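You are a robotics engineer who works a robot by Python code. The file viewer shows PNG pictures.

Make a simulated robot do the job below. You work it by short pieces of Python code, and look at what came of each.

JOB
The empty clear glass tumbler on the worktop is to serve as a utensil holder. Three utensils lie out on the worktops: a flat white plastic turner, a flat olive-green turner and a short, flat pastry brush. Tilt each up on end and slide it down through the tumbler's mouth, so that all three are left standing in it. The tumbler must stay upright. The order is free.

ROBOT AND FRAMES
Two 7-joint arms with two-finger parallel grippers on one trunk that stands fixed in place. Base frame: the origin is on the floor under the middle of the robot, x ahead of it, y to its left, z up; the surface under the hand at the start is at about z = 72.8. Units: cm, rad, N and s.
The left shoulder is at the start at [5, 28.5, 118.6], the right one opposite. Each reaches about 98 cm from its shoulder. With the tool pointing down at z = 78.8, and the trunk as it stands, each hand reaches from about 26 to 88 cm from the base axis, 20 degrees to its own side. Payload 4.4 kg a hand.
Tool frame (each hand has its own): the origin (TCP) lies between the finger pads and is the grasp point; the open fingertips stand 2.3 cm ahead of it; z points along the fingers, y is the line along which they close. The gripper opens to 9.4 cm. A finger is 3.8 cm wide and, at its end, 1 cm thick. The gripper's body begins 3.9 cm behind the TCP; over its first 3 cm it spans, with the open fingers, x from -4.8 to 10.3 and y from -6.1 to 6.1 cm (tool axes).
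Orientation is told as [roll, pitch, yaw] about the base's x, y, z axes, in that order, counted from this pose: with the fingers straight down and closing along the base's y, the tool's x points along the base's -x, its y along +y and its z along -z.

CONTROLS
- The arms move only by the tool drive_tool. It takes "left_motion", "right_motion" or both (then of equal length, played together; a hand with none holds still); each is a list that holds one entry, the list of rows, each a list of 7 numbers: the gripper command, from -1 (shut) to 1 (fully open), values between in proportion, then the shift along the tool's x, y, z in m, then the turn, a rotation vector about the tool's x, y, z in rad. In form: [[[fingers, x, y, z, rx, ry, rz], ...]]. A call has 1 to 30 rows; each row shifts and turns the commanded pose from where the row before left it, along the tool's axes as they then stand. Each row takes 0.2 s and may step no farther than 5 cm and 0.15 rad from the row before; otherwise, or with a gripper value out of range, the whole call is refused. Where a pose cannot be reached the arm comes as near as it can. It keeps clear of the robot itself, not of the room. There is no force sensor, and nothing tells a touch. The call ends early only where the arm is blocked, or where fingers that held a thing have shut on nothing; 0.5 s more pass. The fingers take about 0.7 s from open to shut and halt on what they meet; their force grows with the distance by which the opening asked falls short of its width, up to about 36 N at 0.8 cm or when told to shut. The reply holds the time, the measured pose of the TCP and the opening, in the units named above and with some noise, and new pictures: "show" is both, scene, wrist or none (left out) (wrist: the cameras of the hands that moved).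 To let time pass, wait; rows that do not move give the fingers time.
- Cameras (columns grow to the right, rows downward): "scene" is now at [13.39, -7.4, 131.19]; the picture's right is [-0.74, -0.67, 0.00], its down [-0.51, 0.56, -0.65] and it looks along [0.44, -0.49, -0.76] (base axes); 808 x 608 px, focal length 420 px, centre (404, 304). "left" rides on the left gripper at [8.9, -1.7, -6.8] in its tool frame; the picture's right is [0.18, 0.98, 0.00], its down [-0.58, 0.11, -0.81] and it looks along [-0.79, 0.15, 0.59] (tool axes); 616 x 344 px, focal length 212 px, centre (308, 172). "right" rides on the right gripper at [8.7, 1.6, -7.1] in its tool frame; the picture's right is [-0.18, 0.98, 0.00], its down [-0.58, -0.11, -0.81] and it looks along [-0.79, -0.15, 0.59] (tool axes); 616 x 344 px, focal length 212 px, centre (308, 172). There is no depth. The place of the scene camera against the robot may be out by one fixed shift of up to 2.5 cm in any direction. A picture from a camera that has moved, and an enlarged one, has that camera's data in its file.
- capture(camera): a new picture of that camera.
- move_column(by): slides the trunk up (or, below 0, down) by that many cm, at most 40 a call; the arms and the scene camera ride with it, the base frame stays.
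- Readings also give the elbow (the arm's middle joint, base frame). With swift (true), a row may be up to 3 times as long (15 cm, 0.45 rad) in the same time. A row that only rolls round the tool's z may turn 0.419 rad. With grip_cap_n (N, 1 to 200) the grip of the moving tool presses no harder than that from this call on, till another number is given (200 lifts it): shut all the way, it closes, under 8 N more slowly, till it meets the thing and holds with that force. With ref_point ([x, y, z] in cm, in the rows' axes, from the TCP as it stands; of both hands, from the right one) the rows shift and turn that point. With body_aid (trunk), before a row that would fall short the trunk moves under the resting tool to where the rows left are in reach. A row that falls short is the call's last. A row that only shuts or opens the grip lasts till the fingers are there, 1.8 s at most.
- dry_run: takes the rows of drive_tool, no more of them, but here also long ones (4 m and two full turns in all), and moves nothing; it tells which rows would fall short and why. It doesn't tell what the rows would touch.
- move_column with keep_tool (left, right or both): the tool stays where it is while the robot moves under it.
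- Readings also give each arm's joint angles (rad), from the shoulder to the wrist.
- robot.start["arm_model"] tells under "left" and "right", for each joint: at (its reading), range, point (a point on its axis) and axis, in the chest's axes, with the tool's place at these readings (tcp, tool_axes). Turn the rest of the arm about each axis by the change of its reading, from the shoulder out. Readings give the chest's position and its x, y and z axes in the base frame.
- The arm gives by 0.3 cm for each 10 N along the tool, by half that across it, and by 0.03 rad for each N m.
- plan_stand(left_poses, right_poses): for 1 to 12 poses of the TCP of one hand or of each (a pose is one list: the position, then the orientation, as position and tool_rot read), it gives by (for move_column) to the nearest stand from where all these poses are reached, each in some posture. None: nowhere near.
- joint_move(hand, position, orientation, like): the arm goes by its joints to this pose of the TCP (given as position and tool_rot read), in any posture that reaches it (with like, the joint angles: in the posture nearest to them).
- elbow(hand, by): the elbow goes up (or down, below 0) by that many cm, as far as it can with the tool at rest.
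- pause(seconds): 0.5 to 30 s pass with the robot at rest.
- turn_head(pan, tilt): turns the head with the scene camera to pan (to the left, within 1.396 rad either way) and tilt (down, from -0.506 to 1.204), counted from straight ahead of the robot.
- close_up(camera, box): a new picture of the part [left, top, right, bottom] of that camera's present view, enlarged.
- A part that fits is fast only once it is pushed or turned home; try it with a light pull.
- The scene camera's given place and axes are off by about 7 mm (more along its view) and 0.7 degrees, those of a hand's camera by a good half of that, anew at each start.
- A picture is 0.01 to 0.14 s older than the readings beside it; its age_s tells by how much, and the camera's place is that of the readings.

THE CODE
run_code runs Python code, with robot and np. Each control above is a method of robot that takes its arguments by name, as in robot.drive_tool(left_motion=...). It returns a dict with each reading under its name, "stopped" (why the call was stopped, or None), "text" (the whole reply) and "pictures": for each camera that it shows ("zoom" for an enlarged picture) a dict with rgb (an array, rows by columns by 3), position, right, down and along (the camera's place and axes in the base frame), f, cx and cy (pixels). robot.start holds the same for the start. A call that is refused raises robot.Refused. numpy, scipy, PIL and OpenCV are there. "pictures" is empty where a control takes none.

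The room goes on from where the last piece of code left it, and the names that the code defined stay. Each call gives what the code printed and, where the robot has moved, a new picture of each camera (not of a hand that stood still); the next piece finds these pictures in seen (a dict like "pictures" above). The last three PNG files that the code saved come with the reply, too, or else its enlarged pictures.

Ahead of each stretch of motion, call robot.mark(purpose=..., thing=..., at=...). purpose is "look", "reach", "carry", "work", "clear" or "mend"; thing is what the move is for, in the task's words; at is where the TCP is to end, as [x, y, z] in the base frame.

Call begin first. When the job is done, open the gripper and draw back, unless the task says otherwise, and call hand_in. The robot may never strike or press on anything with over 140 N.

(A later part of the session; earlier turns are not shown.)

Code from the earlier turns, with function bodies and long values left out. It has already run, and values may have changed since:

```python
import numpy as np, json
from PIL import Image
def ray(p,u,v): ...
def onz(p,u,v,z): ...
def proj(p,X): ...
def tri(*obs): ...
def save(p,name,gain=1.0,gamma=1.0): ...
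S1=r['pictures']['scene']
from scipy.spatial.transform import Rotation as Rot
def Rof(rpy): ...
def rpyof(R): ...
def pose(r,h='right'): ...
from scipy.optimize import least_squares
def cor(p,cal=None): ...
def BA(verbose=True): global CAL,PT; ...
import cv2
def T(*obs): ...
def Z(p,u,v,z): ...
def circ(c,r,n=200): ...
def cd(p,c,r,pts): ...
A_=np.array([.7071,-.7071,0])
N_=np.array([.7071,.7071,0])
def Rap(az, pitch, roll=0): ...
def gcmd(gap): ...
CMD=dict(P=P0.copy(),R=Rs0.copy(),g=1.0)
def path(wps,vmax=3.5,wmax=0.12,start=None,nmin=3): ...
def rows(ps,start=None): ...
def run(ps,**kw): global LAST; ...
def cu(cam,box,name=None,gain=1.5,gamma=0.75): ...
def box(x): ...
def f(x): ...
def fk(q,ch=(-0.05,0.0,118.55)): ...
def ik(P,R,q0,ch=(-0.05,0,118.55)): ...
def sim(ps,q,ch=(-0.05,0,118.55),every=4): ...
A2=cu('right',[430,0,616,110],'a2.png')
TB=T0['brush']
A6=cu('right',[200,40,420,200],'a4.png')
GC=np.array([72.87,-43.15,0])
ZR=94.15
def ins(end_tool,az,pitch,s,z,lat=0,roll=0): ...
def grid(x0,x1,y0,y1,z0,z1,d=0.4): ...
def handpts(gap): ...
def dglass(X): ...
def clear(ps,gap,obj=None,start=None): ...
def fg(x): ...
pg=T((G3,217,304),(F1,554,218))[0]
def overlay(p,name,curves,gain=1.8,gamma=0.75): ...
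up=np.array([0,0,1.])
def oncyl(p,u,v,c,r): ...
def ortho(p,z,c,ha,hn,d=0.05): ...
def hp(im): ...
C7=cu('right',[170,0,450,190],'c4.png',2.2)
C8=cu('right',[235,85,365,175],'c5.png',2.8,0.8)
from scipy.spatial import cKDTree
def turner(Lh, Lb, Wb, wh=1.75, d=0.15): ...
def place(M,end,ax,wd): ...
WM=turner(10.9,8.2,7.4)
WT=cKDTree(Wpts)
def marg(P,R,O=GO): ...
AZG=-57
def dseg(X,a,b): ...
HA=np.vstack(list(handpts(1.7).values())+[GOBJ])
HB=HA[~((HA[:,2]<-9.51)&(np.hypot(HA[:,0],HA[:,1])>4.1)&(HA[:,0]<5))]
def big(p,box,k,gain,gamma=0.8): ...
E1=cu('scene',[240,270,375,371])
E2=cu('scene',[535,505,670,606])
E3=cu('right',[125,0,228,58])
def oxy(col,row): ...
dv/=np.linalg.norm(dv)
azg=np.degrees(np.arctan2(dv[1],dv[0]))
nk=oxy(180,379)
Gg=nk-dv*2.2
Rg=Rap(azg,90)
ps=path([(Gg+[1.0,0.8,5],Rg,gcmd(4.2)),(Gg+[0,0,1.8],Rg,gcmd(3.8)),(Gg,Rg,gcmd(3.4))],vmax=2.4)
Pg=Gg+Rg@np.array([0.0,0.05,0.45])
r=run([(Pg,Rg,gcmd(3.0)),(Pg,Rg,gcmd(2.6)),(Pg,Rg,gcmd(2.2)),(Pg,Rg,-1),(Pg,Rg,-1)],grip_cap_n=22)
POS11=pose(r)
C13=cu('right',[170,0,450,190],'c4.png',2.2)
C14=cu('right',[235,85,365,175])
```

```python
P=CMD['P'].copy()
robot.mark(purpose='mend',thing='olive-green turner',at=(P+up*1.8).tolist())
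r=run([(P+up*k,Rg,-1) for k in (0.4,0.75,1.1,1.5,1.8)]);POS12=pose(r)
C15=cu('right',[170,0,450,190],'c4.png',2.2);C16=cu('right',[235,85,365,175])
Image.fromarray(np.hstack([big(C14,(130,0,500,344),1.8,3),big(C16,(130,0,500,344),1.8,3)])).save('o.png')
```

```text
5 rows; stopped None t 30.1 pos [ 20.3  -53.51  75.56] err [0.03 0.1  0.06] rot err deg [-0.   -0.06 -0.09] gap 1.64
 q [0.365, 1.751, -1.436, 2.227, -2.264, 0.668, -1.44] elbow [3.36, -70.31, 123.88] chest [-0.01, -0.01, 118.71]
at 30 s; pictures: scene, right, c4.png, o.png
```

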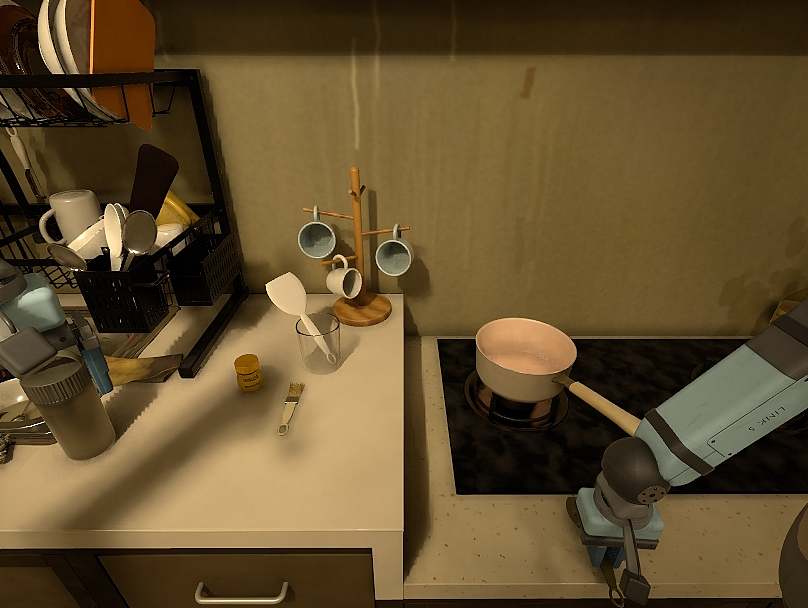

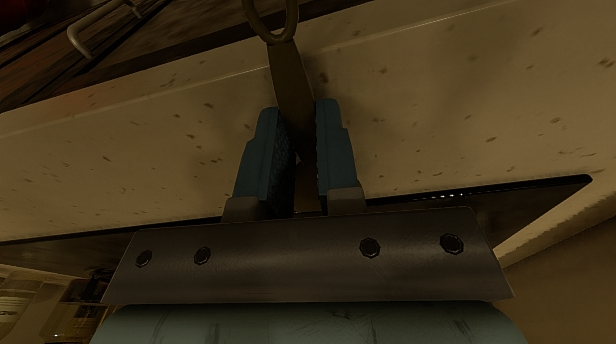

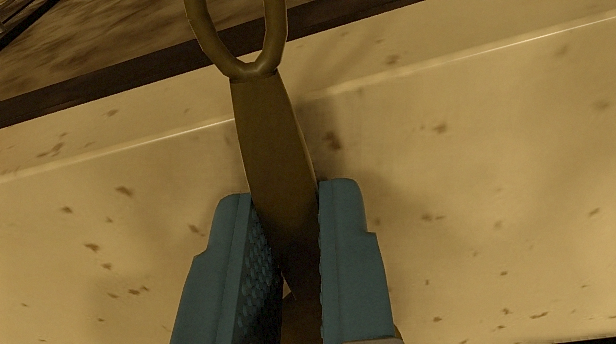

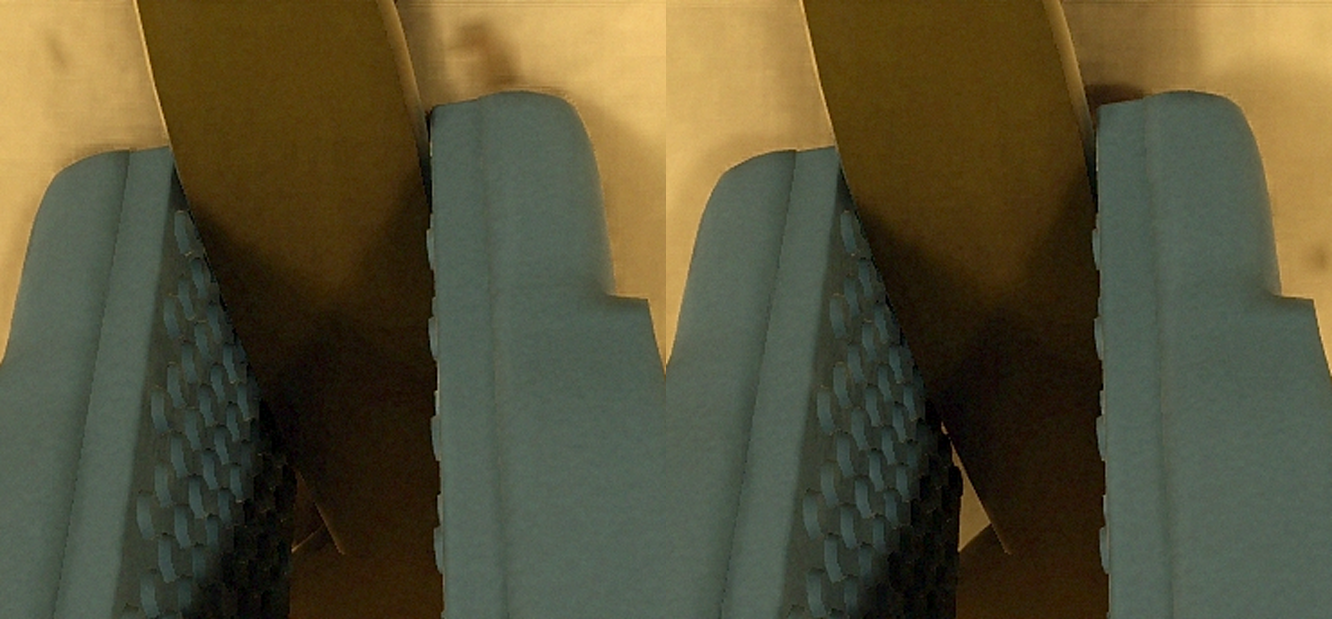

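```python
print([POS11[1].T@(Z(C13,u,v,72.25)-POS11[0]) for u,v in [(184,8),(287,20),(255,74)]])
GE=(7.15,0,2.08);GOBJ=np.array(GE)+turner(9.25,6.85,6.6,1.7,0.2)*[-1,1,1]
pre=ins(GE,AZG,15,1.7,95.6,-0.15);fin=ins(GE,AZG,15,1.15,89.0,-0.15)
P=CMD['P'].copy()
lead=[(P+[0.1,0.15,0.5],Rg,-1)]
wp=[(P+[1.3,1.7,4.2],Rg,-1),(np.array([30.5,-47.3,87.5]),Rap(-47,82),-1),(np.array([47,-43,99.5]),Rap(-46,55),-1),(np.array([65.5,-41,103.9]),Rap(-54,26),-1),pre+(-1,)]
ps=lead+path(wp,vmax=3.0,wmax=0.11,start=dict(P=lead[0][0],R=Rg,g=-1))
dd=np.array([dseg(p+HB@r_.T,(19.8,-63.5,88.4),(38.3,-70.3,86))-1.4 for p,r_,g in ps])
ov=min([X[((X-[38.1,-30.6,0])@N_>-2)&((X-[38.1,-30.6,0])@A_>-2)][:,2].min(initial=200) for X in [p+HA@r_.T for p,r_,g in ps]])
d=robot.dry_run(right_motion=[rows(ps+[fin+(-1,)])]);print(len(ps),dd.min(),ov,d['text']);clear(ps,1.7,GOBJ)
if 'every row' in d['text'] and dd.min()>2.3 and ov>89:
    robot.mark(purpose='carry',thing='olive-green turner',at=fin[0].tolist())
    r=run(ps);POS9=pose(r)
    C9=cu('right',[170,0,450,190],'c4.png',2.2)
    L3=cu('left',[0,0,260,146],'l2.png')
    c=proj(cor(S1),GC+[0,0,97]);D4=cu('scene',[c[0]-100,c[1]-75,c[0]+100,c[1]+75],'d2.png')
```

```text
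[array([ 6.12, -0.99,  2.06]), array([5.63, 0.75, 2.07]), array([ 4.88, -0.06,  2.07])]
25 3.7735040007838285 93.3904060763986 every row is in reach
  fin glass 6.45 at row 24 (end 6.45); lowest 73.37 (end 100.61)
  body glass 7.38 at row 24 (end 7.38); lowest 79.57 (end 101.54)
  cam glass 2.86 at row 24 (end 2.86); lowest 81.54 (end 93.39)
  obj glass 2.02 at row 22 (end 2.33); lowest 73.37 (end 95.54)
25 rows; stopped None t 35.6 pos [ 73.69 -44.42 102.93] err [ 0.11  0.1  -0.11] rot err deg [-0.21  0.06 -0.1 ] gap 1.64
 q [1.635, 0.768, -1.943, 1.555, -2.775, 1.663, -1.206] elbow [36.45, -56.38, 119.83] chest [-0.0, -0.01, 118.71]
at 36 s; pictures: scene, right, c4.png, l2.png, d2.png
```

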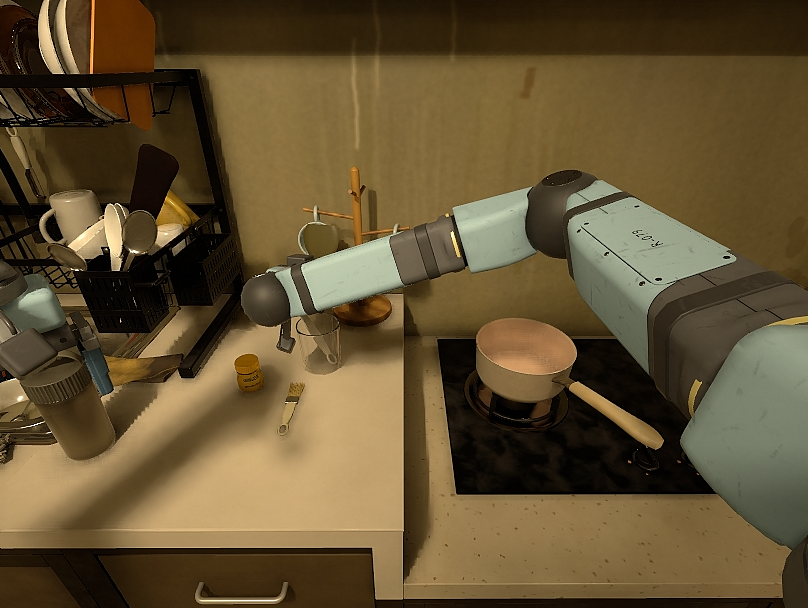

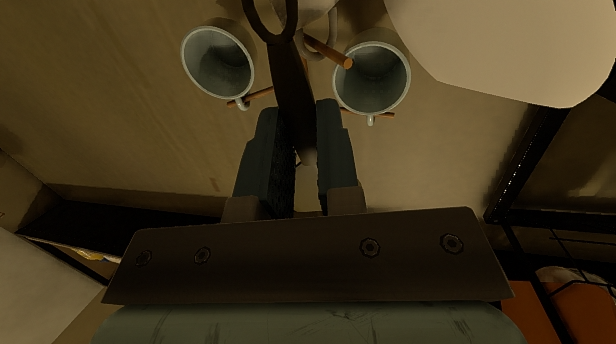

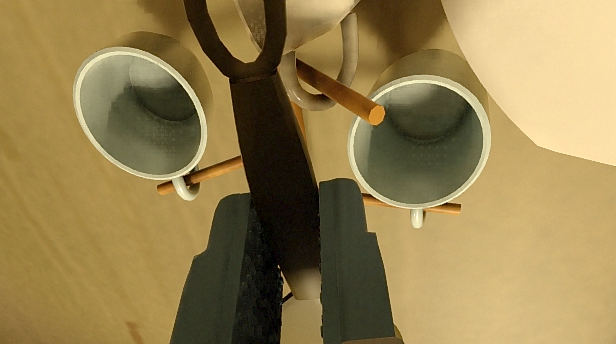

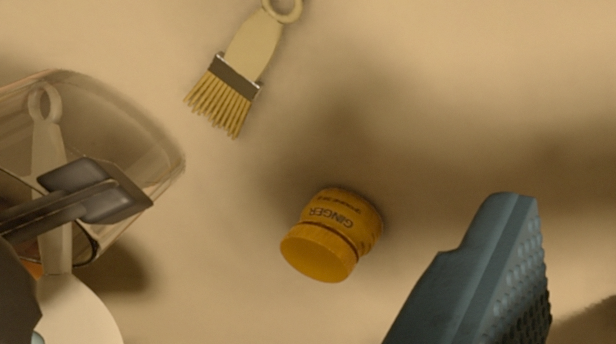

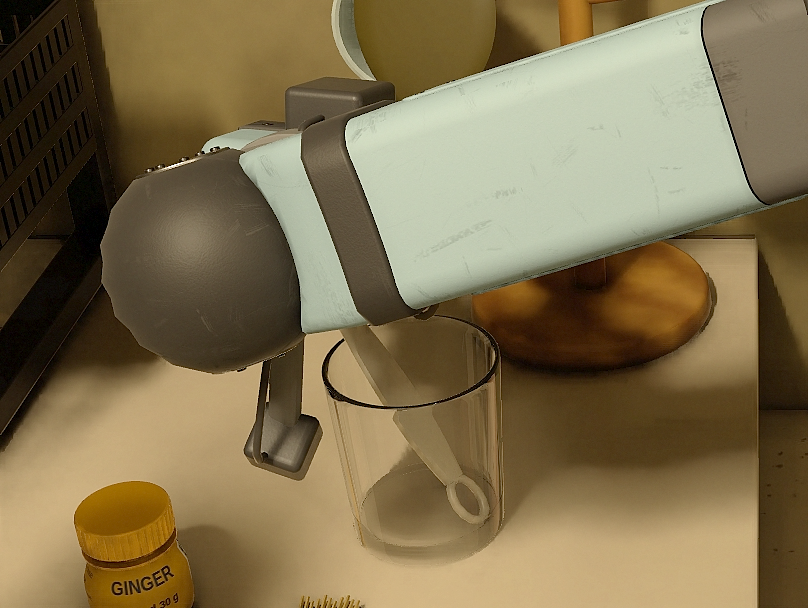

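```python
P,R=POS9
print('ring end',proj(cor(D4),P+R@np.array(GE)),'seen (424,319); peg',proj(cor(C9),pg),'seen (377,115)')
GO=GOBJ[::3]
mid=ins(GE,AZG,14,1.6,91.3,-0.25);fin=ins(GE,AZG,15,1.1,89.1,-0.2)
ps=path([mid+(-1,),fin+(-1,)],vmax=1.2)
for p,r_,g in ps: print(marg(p,r_))
clear(ps,1.7,GOBJ)
if np.linalg.norm(proj(cor(D4),P+R@np.array(GE))-[424,319])<10:
    robot.mark(purpose='carry',thing='olive-green turner',at=fin[0].tolist())
    r=run(ps);POS13=pose(r)
    C17=cu('right',[130,0,510,220]);overlay(C17,'a8.png',[circ(GC+[0,0,ZR],4.0,60)],2.2)
    L4=cu('left',[0,0,260,146],'l2.png')
    c=proj(cor(S1),GC+[0,0,93]);D6=cu('scene',[c[0]-100,c[1]-75,c[0]+100,c[1]+75],'d2.png')
```

```text
ring end [422.85 317.12] seen (424,319); peg [377.69 116.9 ] seen (377,115)
[5.98  inf 2.12  inf]
[5.02  inf 1.57 1.85]
[3.82  inf 1.17 1.13]
[2.61 1.7  1.11 0.42]
[1.41 1.35 1.   0.13]
[0.48 0.85 0.98 0.07]
[0.2  0.54 0.99 0.05]
  fin glass 0.39 at row 6 (end 0.39); lowest 94.11 (end 94.11)
  body glass 0.88 at row 6 (end 0.88); lowest 95.04 (end 95.04)
  cam glass 2.60 at row 1 (end 3.57); lowest 86.89 (end 86.89)
  obj glass 0.87 at row 6 (end 0.87); lowest 89.04 (end 89.04)
7 rows; stopped None t 37.3 pos [ 73.12 -44.05  96.52] err [-0.1  -0.   -0.02] rot err deg [-0.02 -0.   -0.19] gap 1.64
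 q [1.648, 0.7, -2.122, 1.522, -2.721, 1.62, -1.042] elbow [38.09, -54.37, 119.65] chest [0.06, 0.01, 117.91]
at 37 s; pictures: scene, right, a8.png, l2.png, d2.png
```

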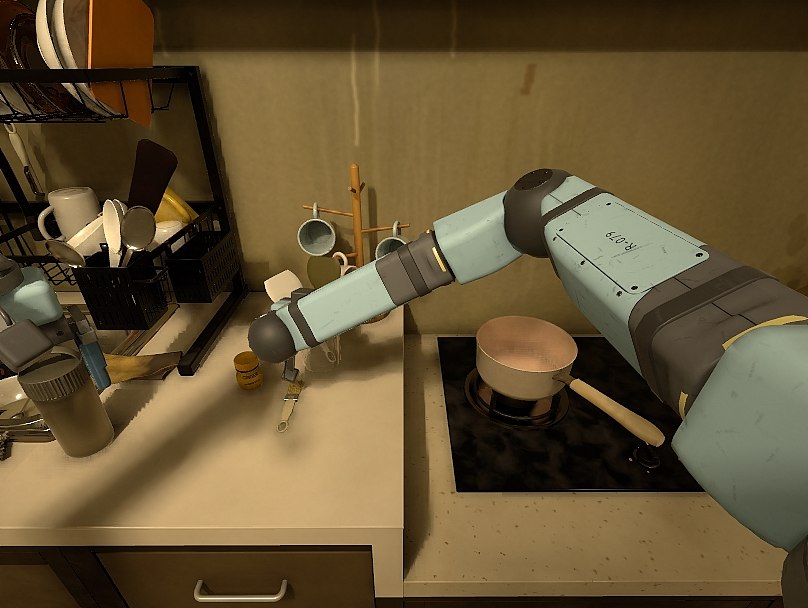

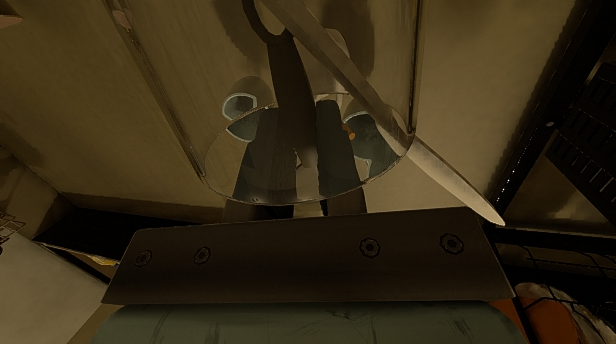

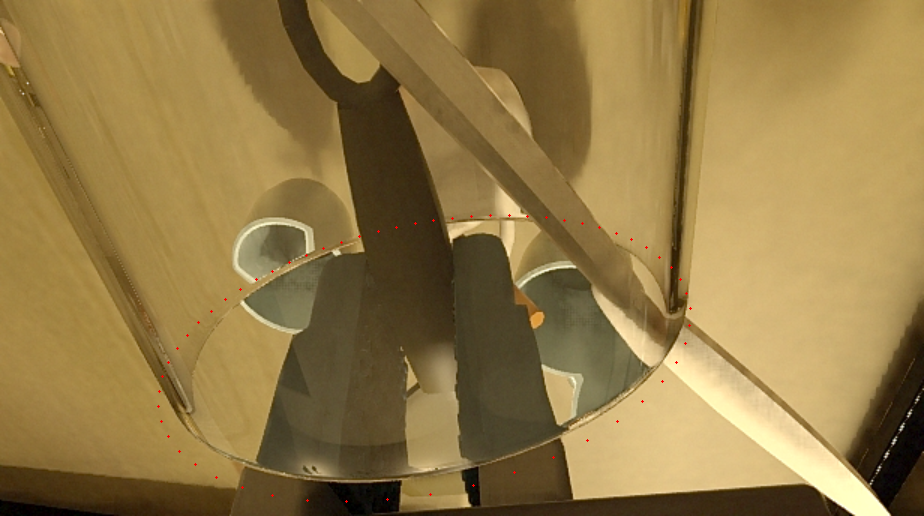

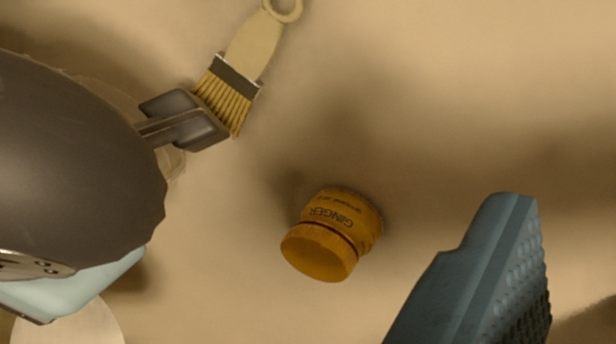

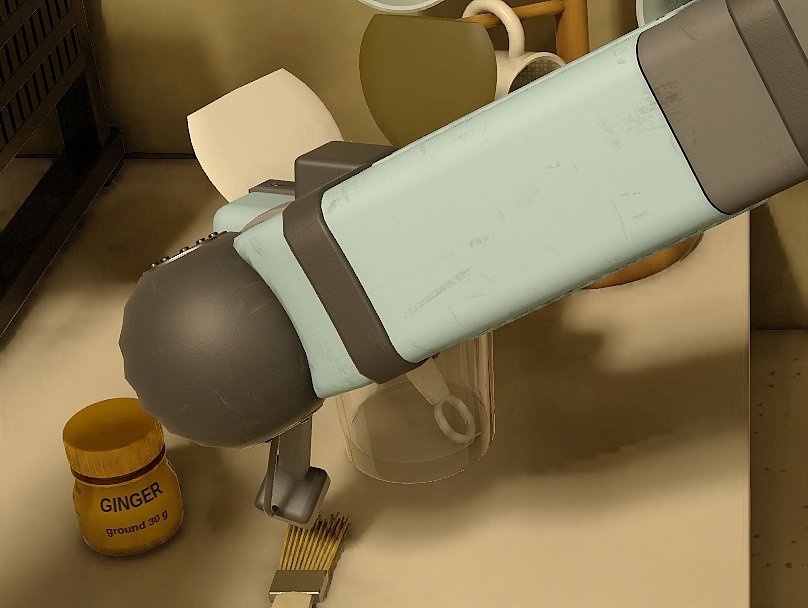

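```python
hg=np.array([np.cos(np.radians(AZG)),np.sin(np.radians(AZG)),0])
P,R=CMD['P'].copy(),CMD['R']
robot.mark(purpose='clear',thing='olive-green turner',at=(P-hg*2.5+up*1.8).tolist())
ps=[(P,R,gcmd(2.0)),(P,R,gcmd(2.3)),(P+up*0.1-hg*0.1,R,gcmd(2.65)),(P+up*0.4-hg*0.5,R,gcmd(2.65)),(P+up*1.0-hg*1.4,R,gcmd(3)),(P+up*1.8-hg*2.5,R,gcmd(3))]
r=run(ps)
C18=cu('right',[130,0,510,220],'a8.png',2.2)
c=proj(cor(S1),GC+[0,0,93]);D7=cu('scene',[c[0]-100,c[1]-75,c[0]+100,c[1]+75],'d2.png')
```

```text
6 rows; stopped None t 39.1 pos [ 71.83 -41.99  98.25] err [-0.02 -0.04 -0.09] rot err deg [-0.02  0.06 -0.19] gap 3.0
 q [1.676, 0.7, -2.11, 1.588, -2.704, 1.681, -1.047] elbow [38.09, -54.49, 120.27] chest [0.08, 0.01, 117.91]
at 39 s; pictures: scene, right, a8.png, d2.png
```

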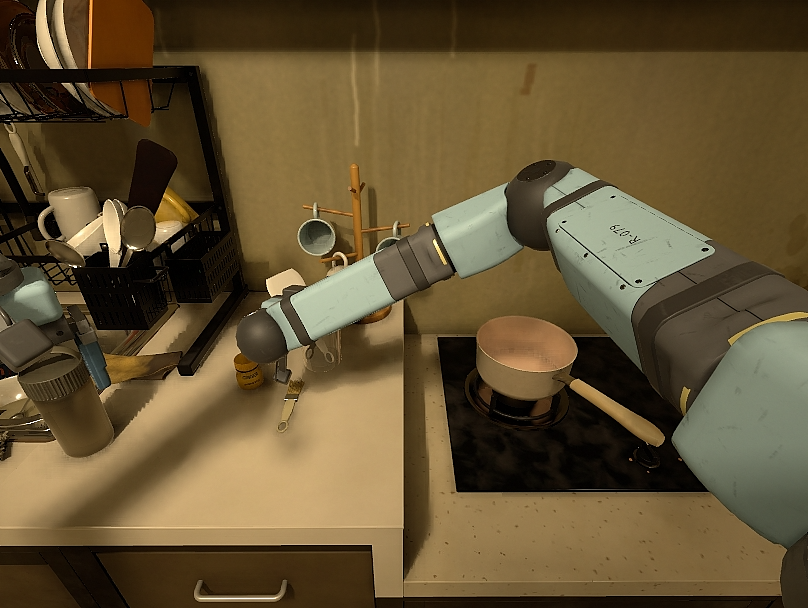

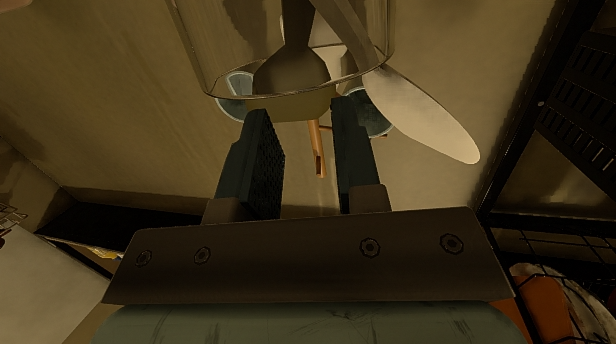

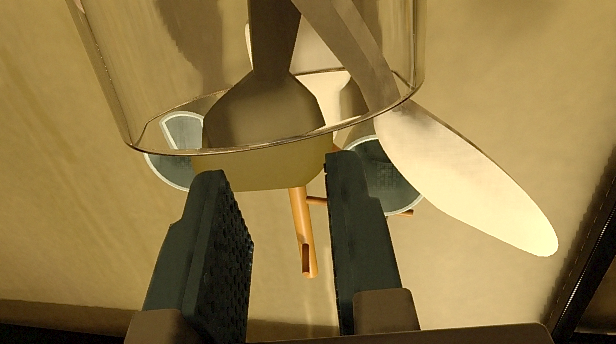

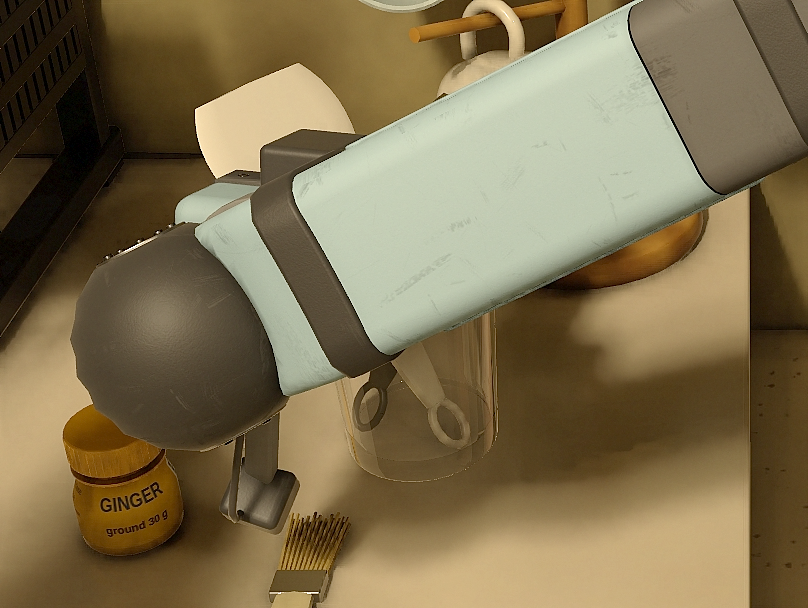

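```python
fc=(PT['bf1']+PT['bf2']+PT['bf3']+PT['bf4'])/4
dv=((PT['bt1']+PT['bt2'])/2-PT['bring'])*[1,1,0];dv/=np.linalg.norm(dv);azb=np.degrees(np.arctan2(dv[1],dv[0]))
Bg=fc+dv*0.05;Bg[2]=87.25;Rb=Rap(azb,90);print(Bg,azb)
ps=path([(np.array([67.6,-34.6,98.]),Rap(-52,40),gcmd(4)),(Bg+[-0.3,0.3,6.5],Rap(-46,80),gcmd(4.5)),(Bg+up*3,Rb,gcmd(4.5))],vmax=2.6,wmax=0.13)
clear(ps,4.5)
HO=np.vstack(list(handpts(4.5).values())+[grid(-4.8,-2.6,-1.8,1.8,-9.5,-5.5)])
def djar(X): return np.hypot(np.maximum(np.hypot(X[:,0]-76.54,X[:,1]+30.41)-2.5,0),np.maximum(X[:,2]-90.9,0)).min()
dj=min(djar(p+HO@r_.T) for p,r_,g in ps+[(Bg,Rb,0)]);dw=min(WT.query(p+HO[::4]@r_.T)[0].min() for p,r_,g in ps[1:])
d=robot.dry_run(right_motion=[rows(ps)]);print(len(ps),dj,dw,dglass(Bg+HO@Rb.T).min(),d['text'])
if 'every row' in d['text'] and dj>0.8 and dw>1:
    robot.mark(purpose='reach',thing='pastry brush',at=Bg.tolist())
    r=run(ps);POS14=pose(r)
    C19=cu('right',[200,40,420,200],'c4.png',1.8);C20=cu('right',[60,90,330,250],'c5.png',1.8)
    c=proj(cor(S1),GC+[0,0,93]);D8=cu('scene',[c[0]-100,c[1]-75,c[0]+100,c[1]+75],'d2.png')
```

```text
[ 67.93 -33.41  87.25] -45.07384825273055
  fin glass 1.53 at row 1 (end 4.32); lowest 87.95 (end 87.95)
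  body glass 3.74 at row 0 (end 3.78); lowest 94.15 (end 94.15)
  cam glass 6.51 at row 0 (end 15.32); lowest 88.86 (end 96.12)
12 1.1954143743885408 4.376358045902114 1.7965047070745546 every row is in reach
12 rows; stopped None t 41.9 pos [ 67.85 -33.44  90.14] err [-0.08 -0.03 -0.11] rot err deg [-0.34  0.23 -0.1 ] gap 4.34
 q [1.475, 0.775, -1.707, 1.443, -1.607, 1.356, -1.679] elbow [36.29, -56.35, 114.73] chest [0.07, 0.02, 117.91]
at 42 s; pictures: scene, right, c4.png, c5.png, d2.png
```

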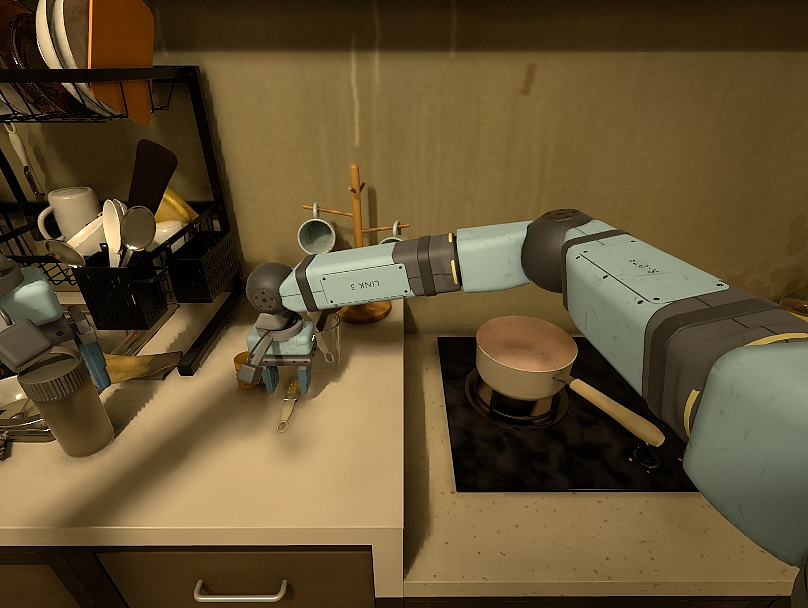

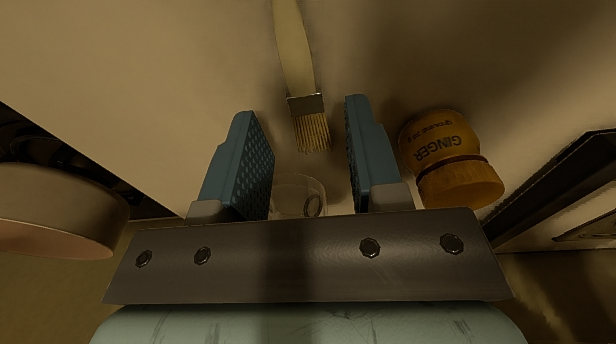

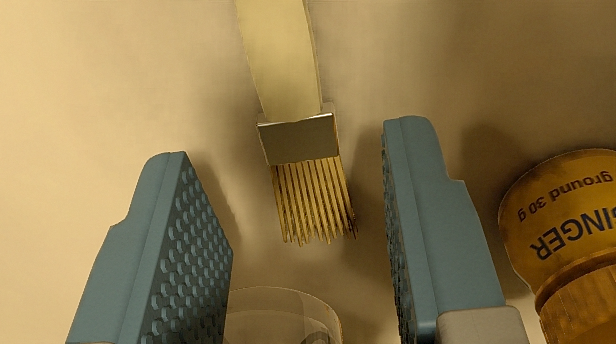

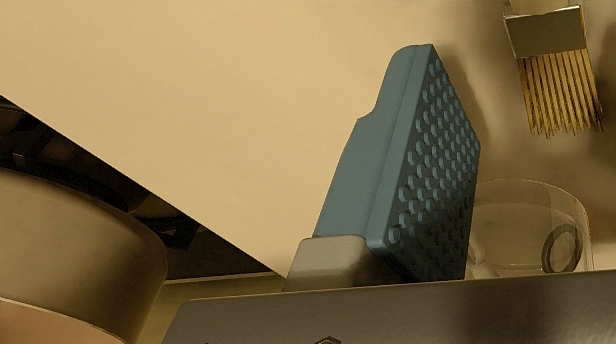

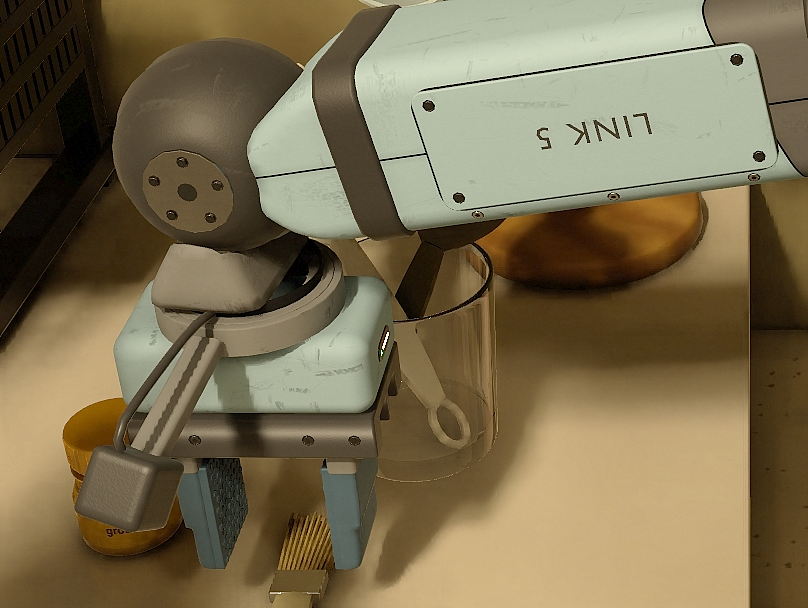

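```python
cs=[T((C19,*a),(A2,*b),(TB,*c))[0] for a,b,c in [((333,114),(492,41),(419,348)),((257,124),(346,68),(496,345)),((339,156),(427,135),(426,315)),((269,166),(296,155),(502,312))]]
print(np.array(cs));zt=np.mean(cs,0)[2]
fc2=np.mean([Z(C19,*a,zt) for a in [(333,114),(257,124),(339,156),(269,166)]],0);print(fc2,fc)
print('green ring',T((C20,562,250),(D7,370,408)))
if np.linalg.norm((fc2-fc)[:2])<0.5:
    Bg=fc2+dv*0.1;Bg[2]=87.28
    robot.mark(purpose='reach',thing='pastry brush',at=Bg.tolist())
    ps=path([(Bg,Rb,gcmd(3.6))],vmax=1.3)+[(Bg,Rb,gcmd(3.0)),(Bg,Rb,-1),(Bg,Rb,-1)]
    r=run(ps,grip_cap_n=22);POS15=pose(r)
    C21=cu('right',[170,0,450,190],'c4.png',2)
    c=proj(cor(S1),GC+[0,0,96]);D9=cu('scene',[c[0]-100,c[1]-75,c[0]+100,c[1]+75],'d2.png')
```

```text
[[ 68.14 -32.13  85.54]
 [ 66.64 -33.63  85.53]
 [ 69.15 -33.12  85.56]
 [ 67.64 -34.62  85.57]]
[ 67.9  -33.39  85.55] [ 67.9  -33.37  85.54]
green ring (array([ 74.17, -41.37,  87.14]), [0.03417133985055303, 0.034171339850574654])
7 rows; stopped None t 44.5 pos [ 67.98 -33.4   87.25] err [ 0.01  0.06 -0.03] rot err deg [-0.06  0.17  0.08] gap 2.29
 q [1.436, 0.761, -1.716, 1.419, -1.63, 1.321, -1.682] elbow [36.36, -56.01, 113.42] chest [0.05, 0.03, 117.91]
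at 45 s; pictures: scene, right, c4.png, d2.png
```

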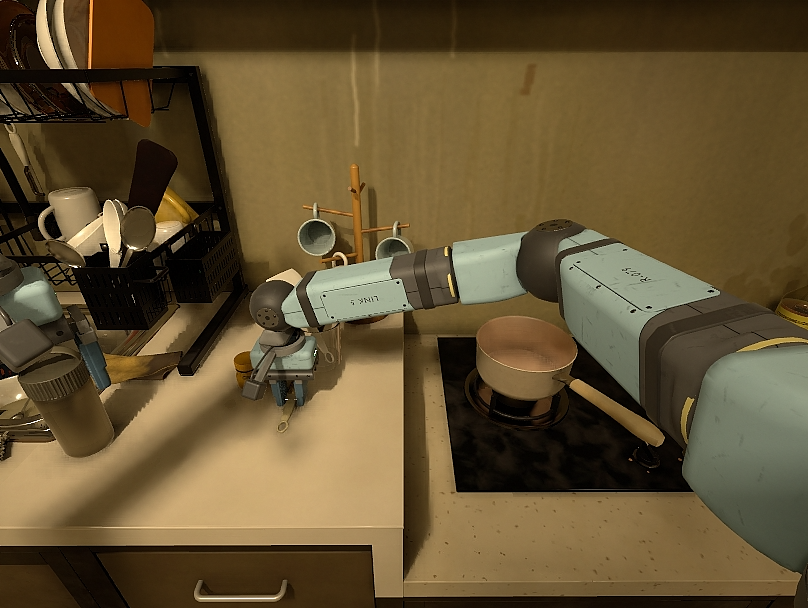

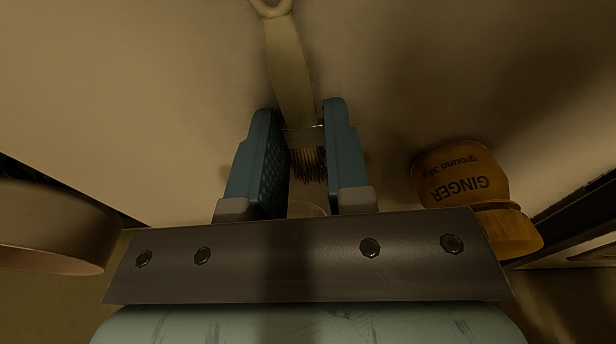

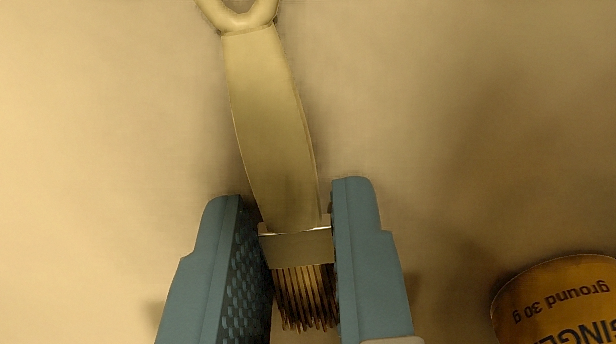

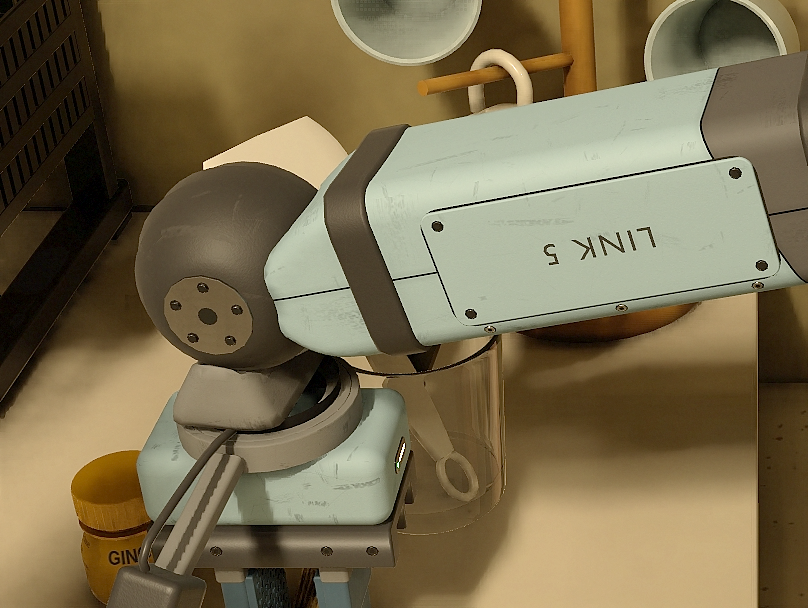

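```python
def fitpose(obs,x0):
    def frame(x):
        ax=np.array([np.sin(x[3])*np.cos(x[4]),np.sin(x[3])*np.sin(x[4]),np.cos(x[3])]);l=np.array([-np.sin(x[4]),np.cos(x[4]),0])
        return x[:3],ax,Rot.from_rotvec(ax*x[5]).apply(l)
    s=least_squares(lambda x:np.concatenate([(proj(cor(p),place(np.array([m]),*frame(x))[0])-uv)/w for p,m,uv,w in obs]),x0)
    print('end',s.x[:3]-GC,'lean,az,twist',np.degrees(s.x[3:]),'res',np.abs(s.fun).max());return frame(s.x)
FW=fitpose([(D7,(19.1,2.7,0),(195,107),2),(D7,(19.1,-2.7,0),(299,62),2),(D7,(1.1,0,0),(450,424),3),(C18,(19.1,2.7,0),(552,255),8),(C18,(10.9,0,0),(393,112),6)],[70,-43.5,86.1,.65,.2,0])
FG=fitpose([(D7,(1.2,0,0),(370,408),3),(C20,(1.2,0,0),(562,250),3),(C18,(9.3,0,0),(271,72),4),(C18,(16.1,2.5,0),(305,184),4),(C18,(16.1,-2.5,0),(208,187),8),(D8,(9.3,0,0),(432,246),3)],[74.5,-41,86.1,.65,-2,0])
Wpts=place(WM,*FW);Gpts=place(turner(9.25,6.85,6.6,1.7),*FG)
overlay(C18,'o.png',[Wpts[::29],Gpts[::29]],2.2);overlay(D8,'o2.png',[Wpts[::29],Gpts[::29],circ(GC+[0,0,ZR],4,60)])
def topview(sets,name):
    im=np.full((900,900,3),255,np.uint8)
    def px(X): return np.stack([450-(X[:,1]-GC[1])*45,450-(X[:,0]-GC[0])*45],1).astype(int)
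    for rr in (3.12,3.75,4): cv2.circle(im,(450,450),int(rr*45),(0,0,0),1)
    allp=np.vstack([np.c_[X,np.tile(c,(len(X),1))] for X,c in sets]);allp=allp[np.argsort(allp[:,2])]
    for (u,v_),a in zip(px(allp),allp):
        k=np.clip(0.35+(a[2]-86)/12,0,1);cv2.circle(im,(int(u),int(v_)),3,tuple(int(x*k) for x in a[3:]),-1)
    Image.fromarray(im).save(name)
topview([(Wpts,(200,200,255)),(Gpts,(100,220,60))],'o3.png')
```

```text
end [-3.87  0.3  86.91] lean,az,twist [40.38  6.16 -6.73] res 0.6509391200796321
end [ 1.14  2.6  86.32] lean,az,twist [ 35.06 -86.84  18.93] res 0.5644156060147528
at 45 s; pictures: o.png, o2.png, o3.png
```

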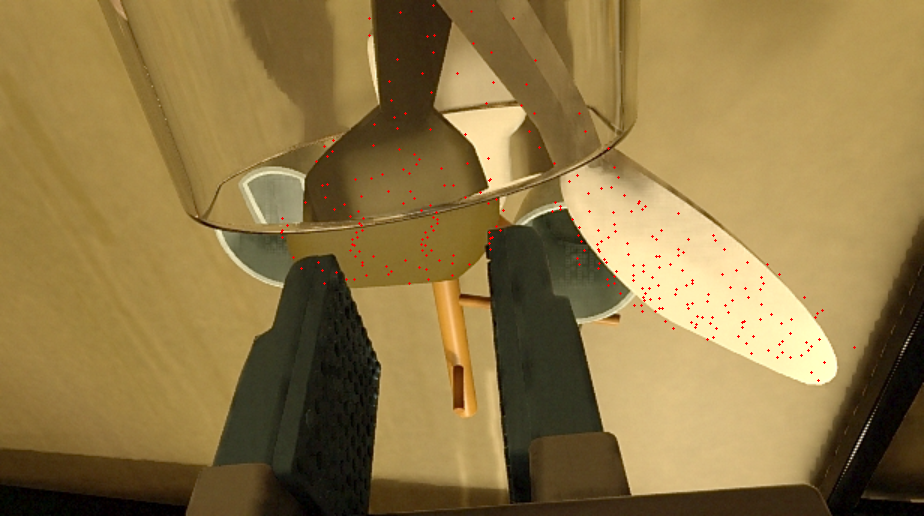

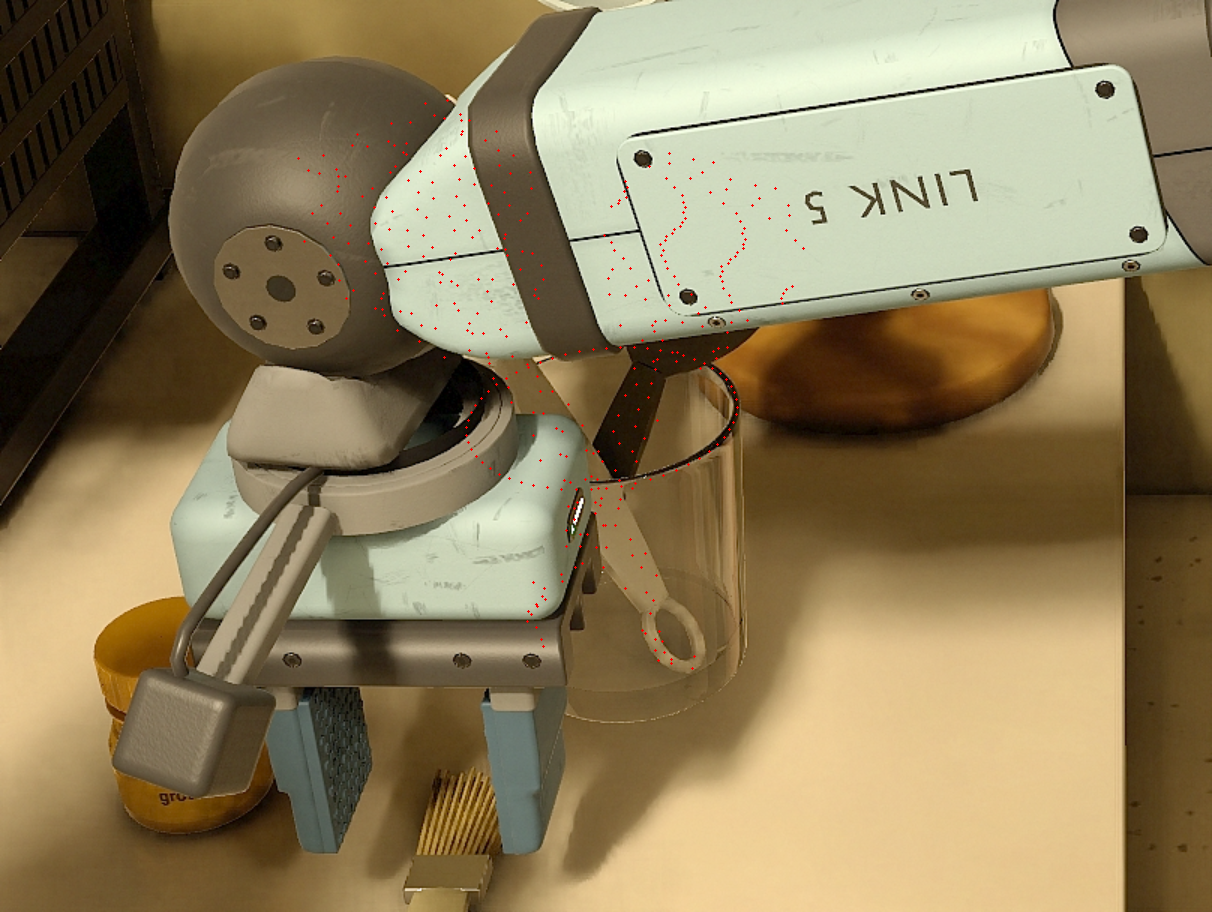

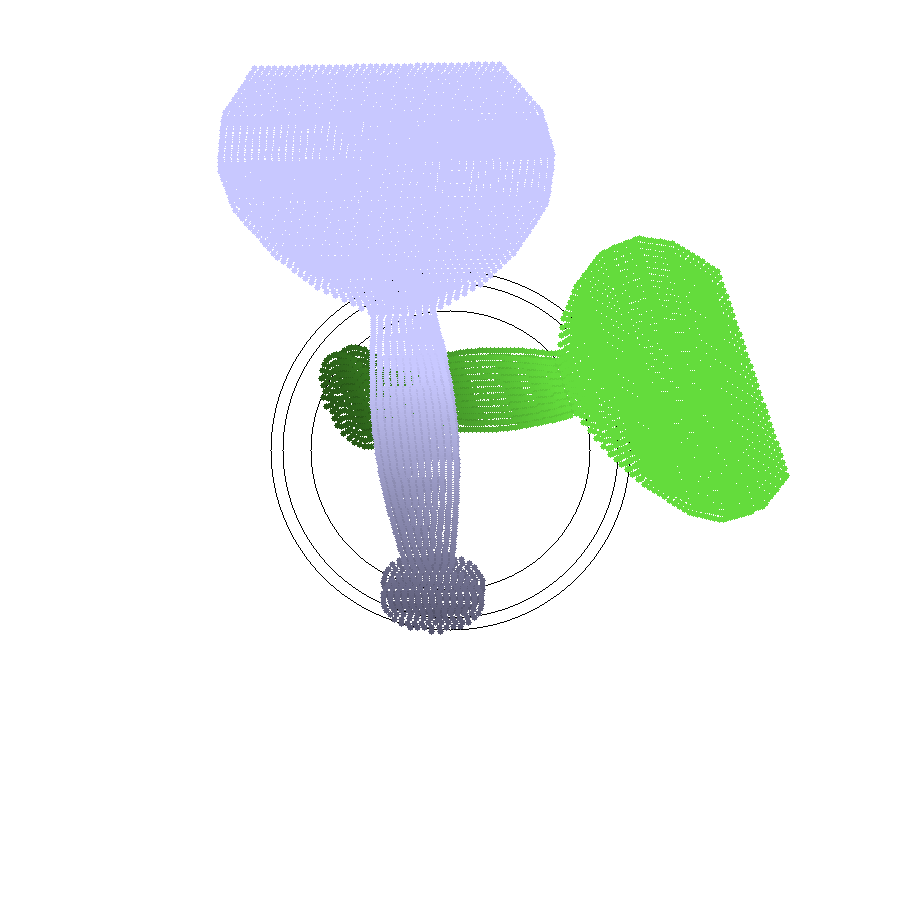

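```python
def fitpose(obs,x0):
    def frame(x):
        ax=np.array([np.sin(x[3])*np.cos(x[4]),np.sin(x[3])*np.sin(x[4]),np.cos(x[3])]);l=np.array([-np.sin(x[4]),np.cos(x[4]),0])
        return x[:3],ax,Rot.from_rotvec(ax*x[5]).apply(l)
    s=least_squares(lambda x:np.concatenate([(proj(cor(p),place(np.array([m]),*frame(x))[0])-uv)/w for p,m,uv,w in obs]+[[(np.linalg.norm(x[:2]-GC[:2])-2.9)/0.1,(x[2]-86.2)/0.3]]),x0)
    print('end',s.x[:3]-GC,'lean,az,twist',np.degrees(s.x[3:]),'res',np.abs(s.fun).max());return frame(s.x)
FW=fitpose([(D7,(19.1,2.7,0),(195,107),2),(D7,(19.1,-2.7,0),(299,62),2),(D7,(1.1,0,0),(450,424),3),(C18,(19.1,2.7,0),(552,255),8),(C18,(10.9,0,0),(393,112),6)],[70,-43.5,86.1,.65,.2,0])
Wpts=place(WM,*FW);WT=cKDTree(np.vstack([Wpts,Gpts]))
P,R=POS15;print(R.T@(PT['bring']-P),R.T@(Z(TB,418,533,85.3)-P),R.T@(Z(C21,248,29,85.45)-P),R.T@(PT['bt1']-P),np.linalg.norm(Z(TB,393,497,85.3)-Z(TB,459,495,85.3)))
BE=(7.75,0,1.95)
BOBJ=np.vstack([np.array(BE)+turner(6.9,0.01,1,1.8,0.2)*[-1,1,1],grid(-0.65,0.85,-1.1,1.1,1.65,2.3,0.3),grid(-4.1,-0.65,-1.3,1.3,1.7,2.2,0.3)])
Hc=handpts(2.9);Hall=np.vstack([Hc['fin'],Hc['body']]);Hall=Hall[(Hall[:,0]>1.7)|(Hall[:,2]>2.0)]
Hall=Hall[~((Hall[:,2]>2.15)&(np.abs(Hall[:,1])>2.3))]
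from scipy.optimize import differential_evolution
def bpose(az,x): 
    R=Rap(az,x[0],x[1]);return GC+[x[2],x[3],x[4]]-R@np.array(BE),R
SOL={}
for az in (20,10,-25,-45,-62):
    def sc(x):
        m=marg(*bpose(az,x),O=BOBJ);return -min(m[0]-0.3,m[1]-0.25,m[2]-0.2,m[3]-0.2,0.1)*6+(x[4]-86.1)*0.5
    s=differential_evolution(sc,[(11,35),(-25,25),(-2.6,1),(-2.6,2.8),(87,89)],popsize=10,maxiter=28,seed=1,polish=False)
    SOL[az]=s.x;print(az,s.x,marg(*bpose(az,s.x),O=BOBJ))
```

```text
end [-2.96 -0.18 86.21] lean,az,twist [ 36.08  10.04 -10.26] res 1.7094170776021163
[ 6.54 -0.07  1.94] [ 8.01 -0.11  1.97] [5.53 0.16 1.82] [-4.37  1.25  1.75] 1.7359856247169476
20 [21.42  2.52 -2.44 -0.29 88.27] [0.42 0.4  0.6  0.3 ]
10 [25.31  4.7  -2.55  0.57 88.21] [0.42 0.42 0.38 0.33]
-25 [26.99  1.54 -2.16  1.37 88.07] [0.4  0.46 0.57 0.33]
-45 [23.05 -3.68 -2.46  0.9  88.28] [0.41 0.59 0.33 0.34]
-62 [19.4  -1.75 -1.65  1.75 88.32] [0.4  0.45 0.61 0.3 ]
at 45 s; pictures: none, as the robot has not moved
```

```python
BE=(7.95,0,1.95)
M=turner(7.1,0.01,1,1.8,0.2);M[M[:,0]<2.2,1]*=0.82
BH=np.array(BE)+M*[-1,1,1]
BOBJ=np.vstack([BH,grid(-0.65,0.85,-1.1,1.1,1.65,2.3,0.3),grid(-4.3,-0.65,-1.3,1.3,1.7,2.2,0.4)])
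def m2(az,x):
    P,R=bpose(az,x);m=marg(P,R,O=BOBJ)
    o=P+BH@R.T-up*(x[4]-86.15)
    return np.r_[m,dglass(o).min(),WT.query(o,distance_upper_bound=2)[0].min()]
for az in (20,10,-25,-45,-62):
  for side,yb in (('R',(-2.6,-1.0)),('L',(1.3,2.8))):
    def sc(x):
        m=m2(az,x);return -min(m[0]-0.3,m[1]-0.25,m[2]-0.2,m[3]-0.2,m[4]+0.0,m[5]-0.15,0.05)*6+(x[4]-86.1)*0.5
    s=differential_evolution(sc,[(11,32),(-25,25),(-2.6,0.5),yb,(87.2,89.2)],popsize=9,maxiter=26,seed=1,polish=False)
    SOL[az,side]=s.x;print(az,side,s.x,m2(az,s.x))
```

```text
20 R [17.2  -1.75 -2.1  -1.15 87.97] [0.2  0.25 0.71 0.12 0.6  0.04]
20 L [18.19  1.22 -1.12  2.08 88.86] [0.43 0.74 0.25 0.26 0.07 0.31]
10 R [12.45 -9.35 -1.65 -2.14 88.47] [0.26 0.32 0.18 0.65 0.03 0.09]
10 L [17.67 -1.25 -1.01  2.1  88.87] [0.4  1.01 0.27 0.28 0.09 0.26]
-25 R [11.63 -8.51 -1.75 -1.76 88.38] [0.36 0.48 0.25 0.41 0.1  0.22]
-25 L [11.77  2.28 -1.67  2.09 88.51] [0.45  inf 0.27 0.61 0.12 0.2 ]
-45 R [11.64 -5.99 -1.92 -1.41 88.5 ] [0.36 1.01 0.29 0.29 0.14 0.26]
-45 L [14.04  1.66 -1.35  2.28 88.24] [0.35 1.24 0.41 0.7  0.28 0.21]
-62 R [11.26 -6.58 -1.43 -1.78 88.53] [0.38 0.51 0.29 0.29 0.14 0.23]
-62 L [13.4   0.67 -1.02  2.44 88.24] [0.36 0.69 0.49 0.7  0.36 0.21]
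at 45 s; pictures: none, as the robot has not moved
```

```python
AZB=-45
pre=bpose(AZB,[12,-4,-1.4,-1.7,95.7]);fin=bpose(AZB,SOL[-45,'R'])
P=CMD['P'].copy()
lead=[(P+up*0.5,Rb,-1)]
wp=[(P+[-0.4,0.4,4.5],Rb,-1),(np.array([66.8,-34.6,99.]),Rap(-45,58),-1),(np.array([68.3,-39.5,103.8]),Rap(-45,27,-2),-1),pre+(-1,)]
ps=lead+path(wp,vmax=2.6,wmax=0.12,start=dict(P=lead[0][0],R=Rb,g=-1))
clear(ps,2.3,BOBJ)
HO=np.vstack(list(handpts(2.3).values())+[grid(-4.8,-2.6,-1.8,1.8,-9.5,-5.5),BOBJ])
dj=min(djar(p+HO@r_.T) for p,r_,g in ps+[fin+(0,)]);dw=min(WT.query(p+HO[::4]@r_.T)[0].min() for p,r_,g in ps);dg=min(dglass(p+HO@r_.T).min() for p,r_,g in ps)
d=robot.dry_run(right_motion=[rows(ps+[fin+(-1,)])]);print(len(ps),dj,dw,dg,d['text'])
if 'every row' in d['text'] and dj>0.8 and dw>1 and dg>1:
    robot.mark(purpose='carry',thing='pastry brush',at=fin[0].tolist())
    r=run(ps);POS16=pose(r)
    C22=cu('right',[170,0,450,190],'c4.png',2)
    L5=cu('left',[0,20,180,121],'l2.png')
    c=proj(cor(S1),GC+[0,0,92]);D10=cu('scene',[c[0]-68,c[1]-51,c[0]+68,c[1]+51],'d2.png',1.8)
```

```text
fin glass 4.34 at row 0 (end 7.46); lowest 85.15 (end 101.38)
  body glass 3.68 at row 0 (end 7.78); lowest 91.35 (end 101.66)
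  cam glass 4.13 at row 16 (end 4.13); lowest 93.32 (end 93.65)
  obj glass 1.49 at row 14 (end 2.05); lowest 85.15 (end 95.65)
17 1.3958784954876031 2.4191661311147463 1.489179588912093 every row is in reach
17 rows; stopped None t 48.4 pos [ 71.73 -44.05 103.91] err [0.05 0.23 0.05] rot err deg [0.16 0.26 0.03] gap 2.29
 q [1.751, 0.846, -2.082, 1.716, -2.859, 1.527, -1.253] elbow [34.09, -58.69, 122.1] chest [0.06, 0.03, 117.96]
at 48 s; pictures: scene, right, c4.png, l2.png, d2.png
```

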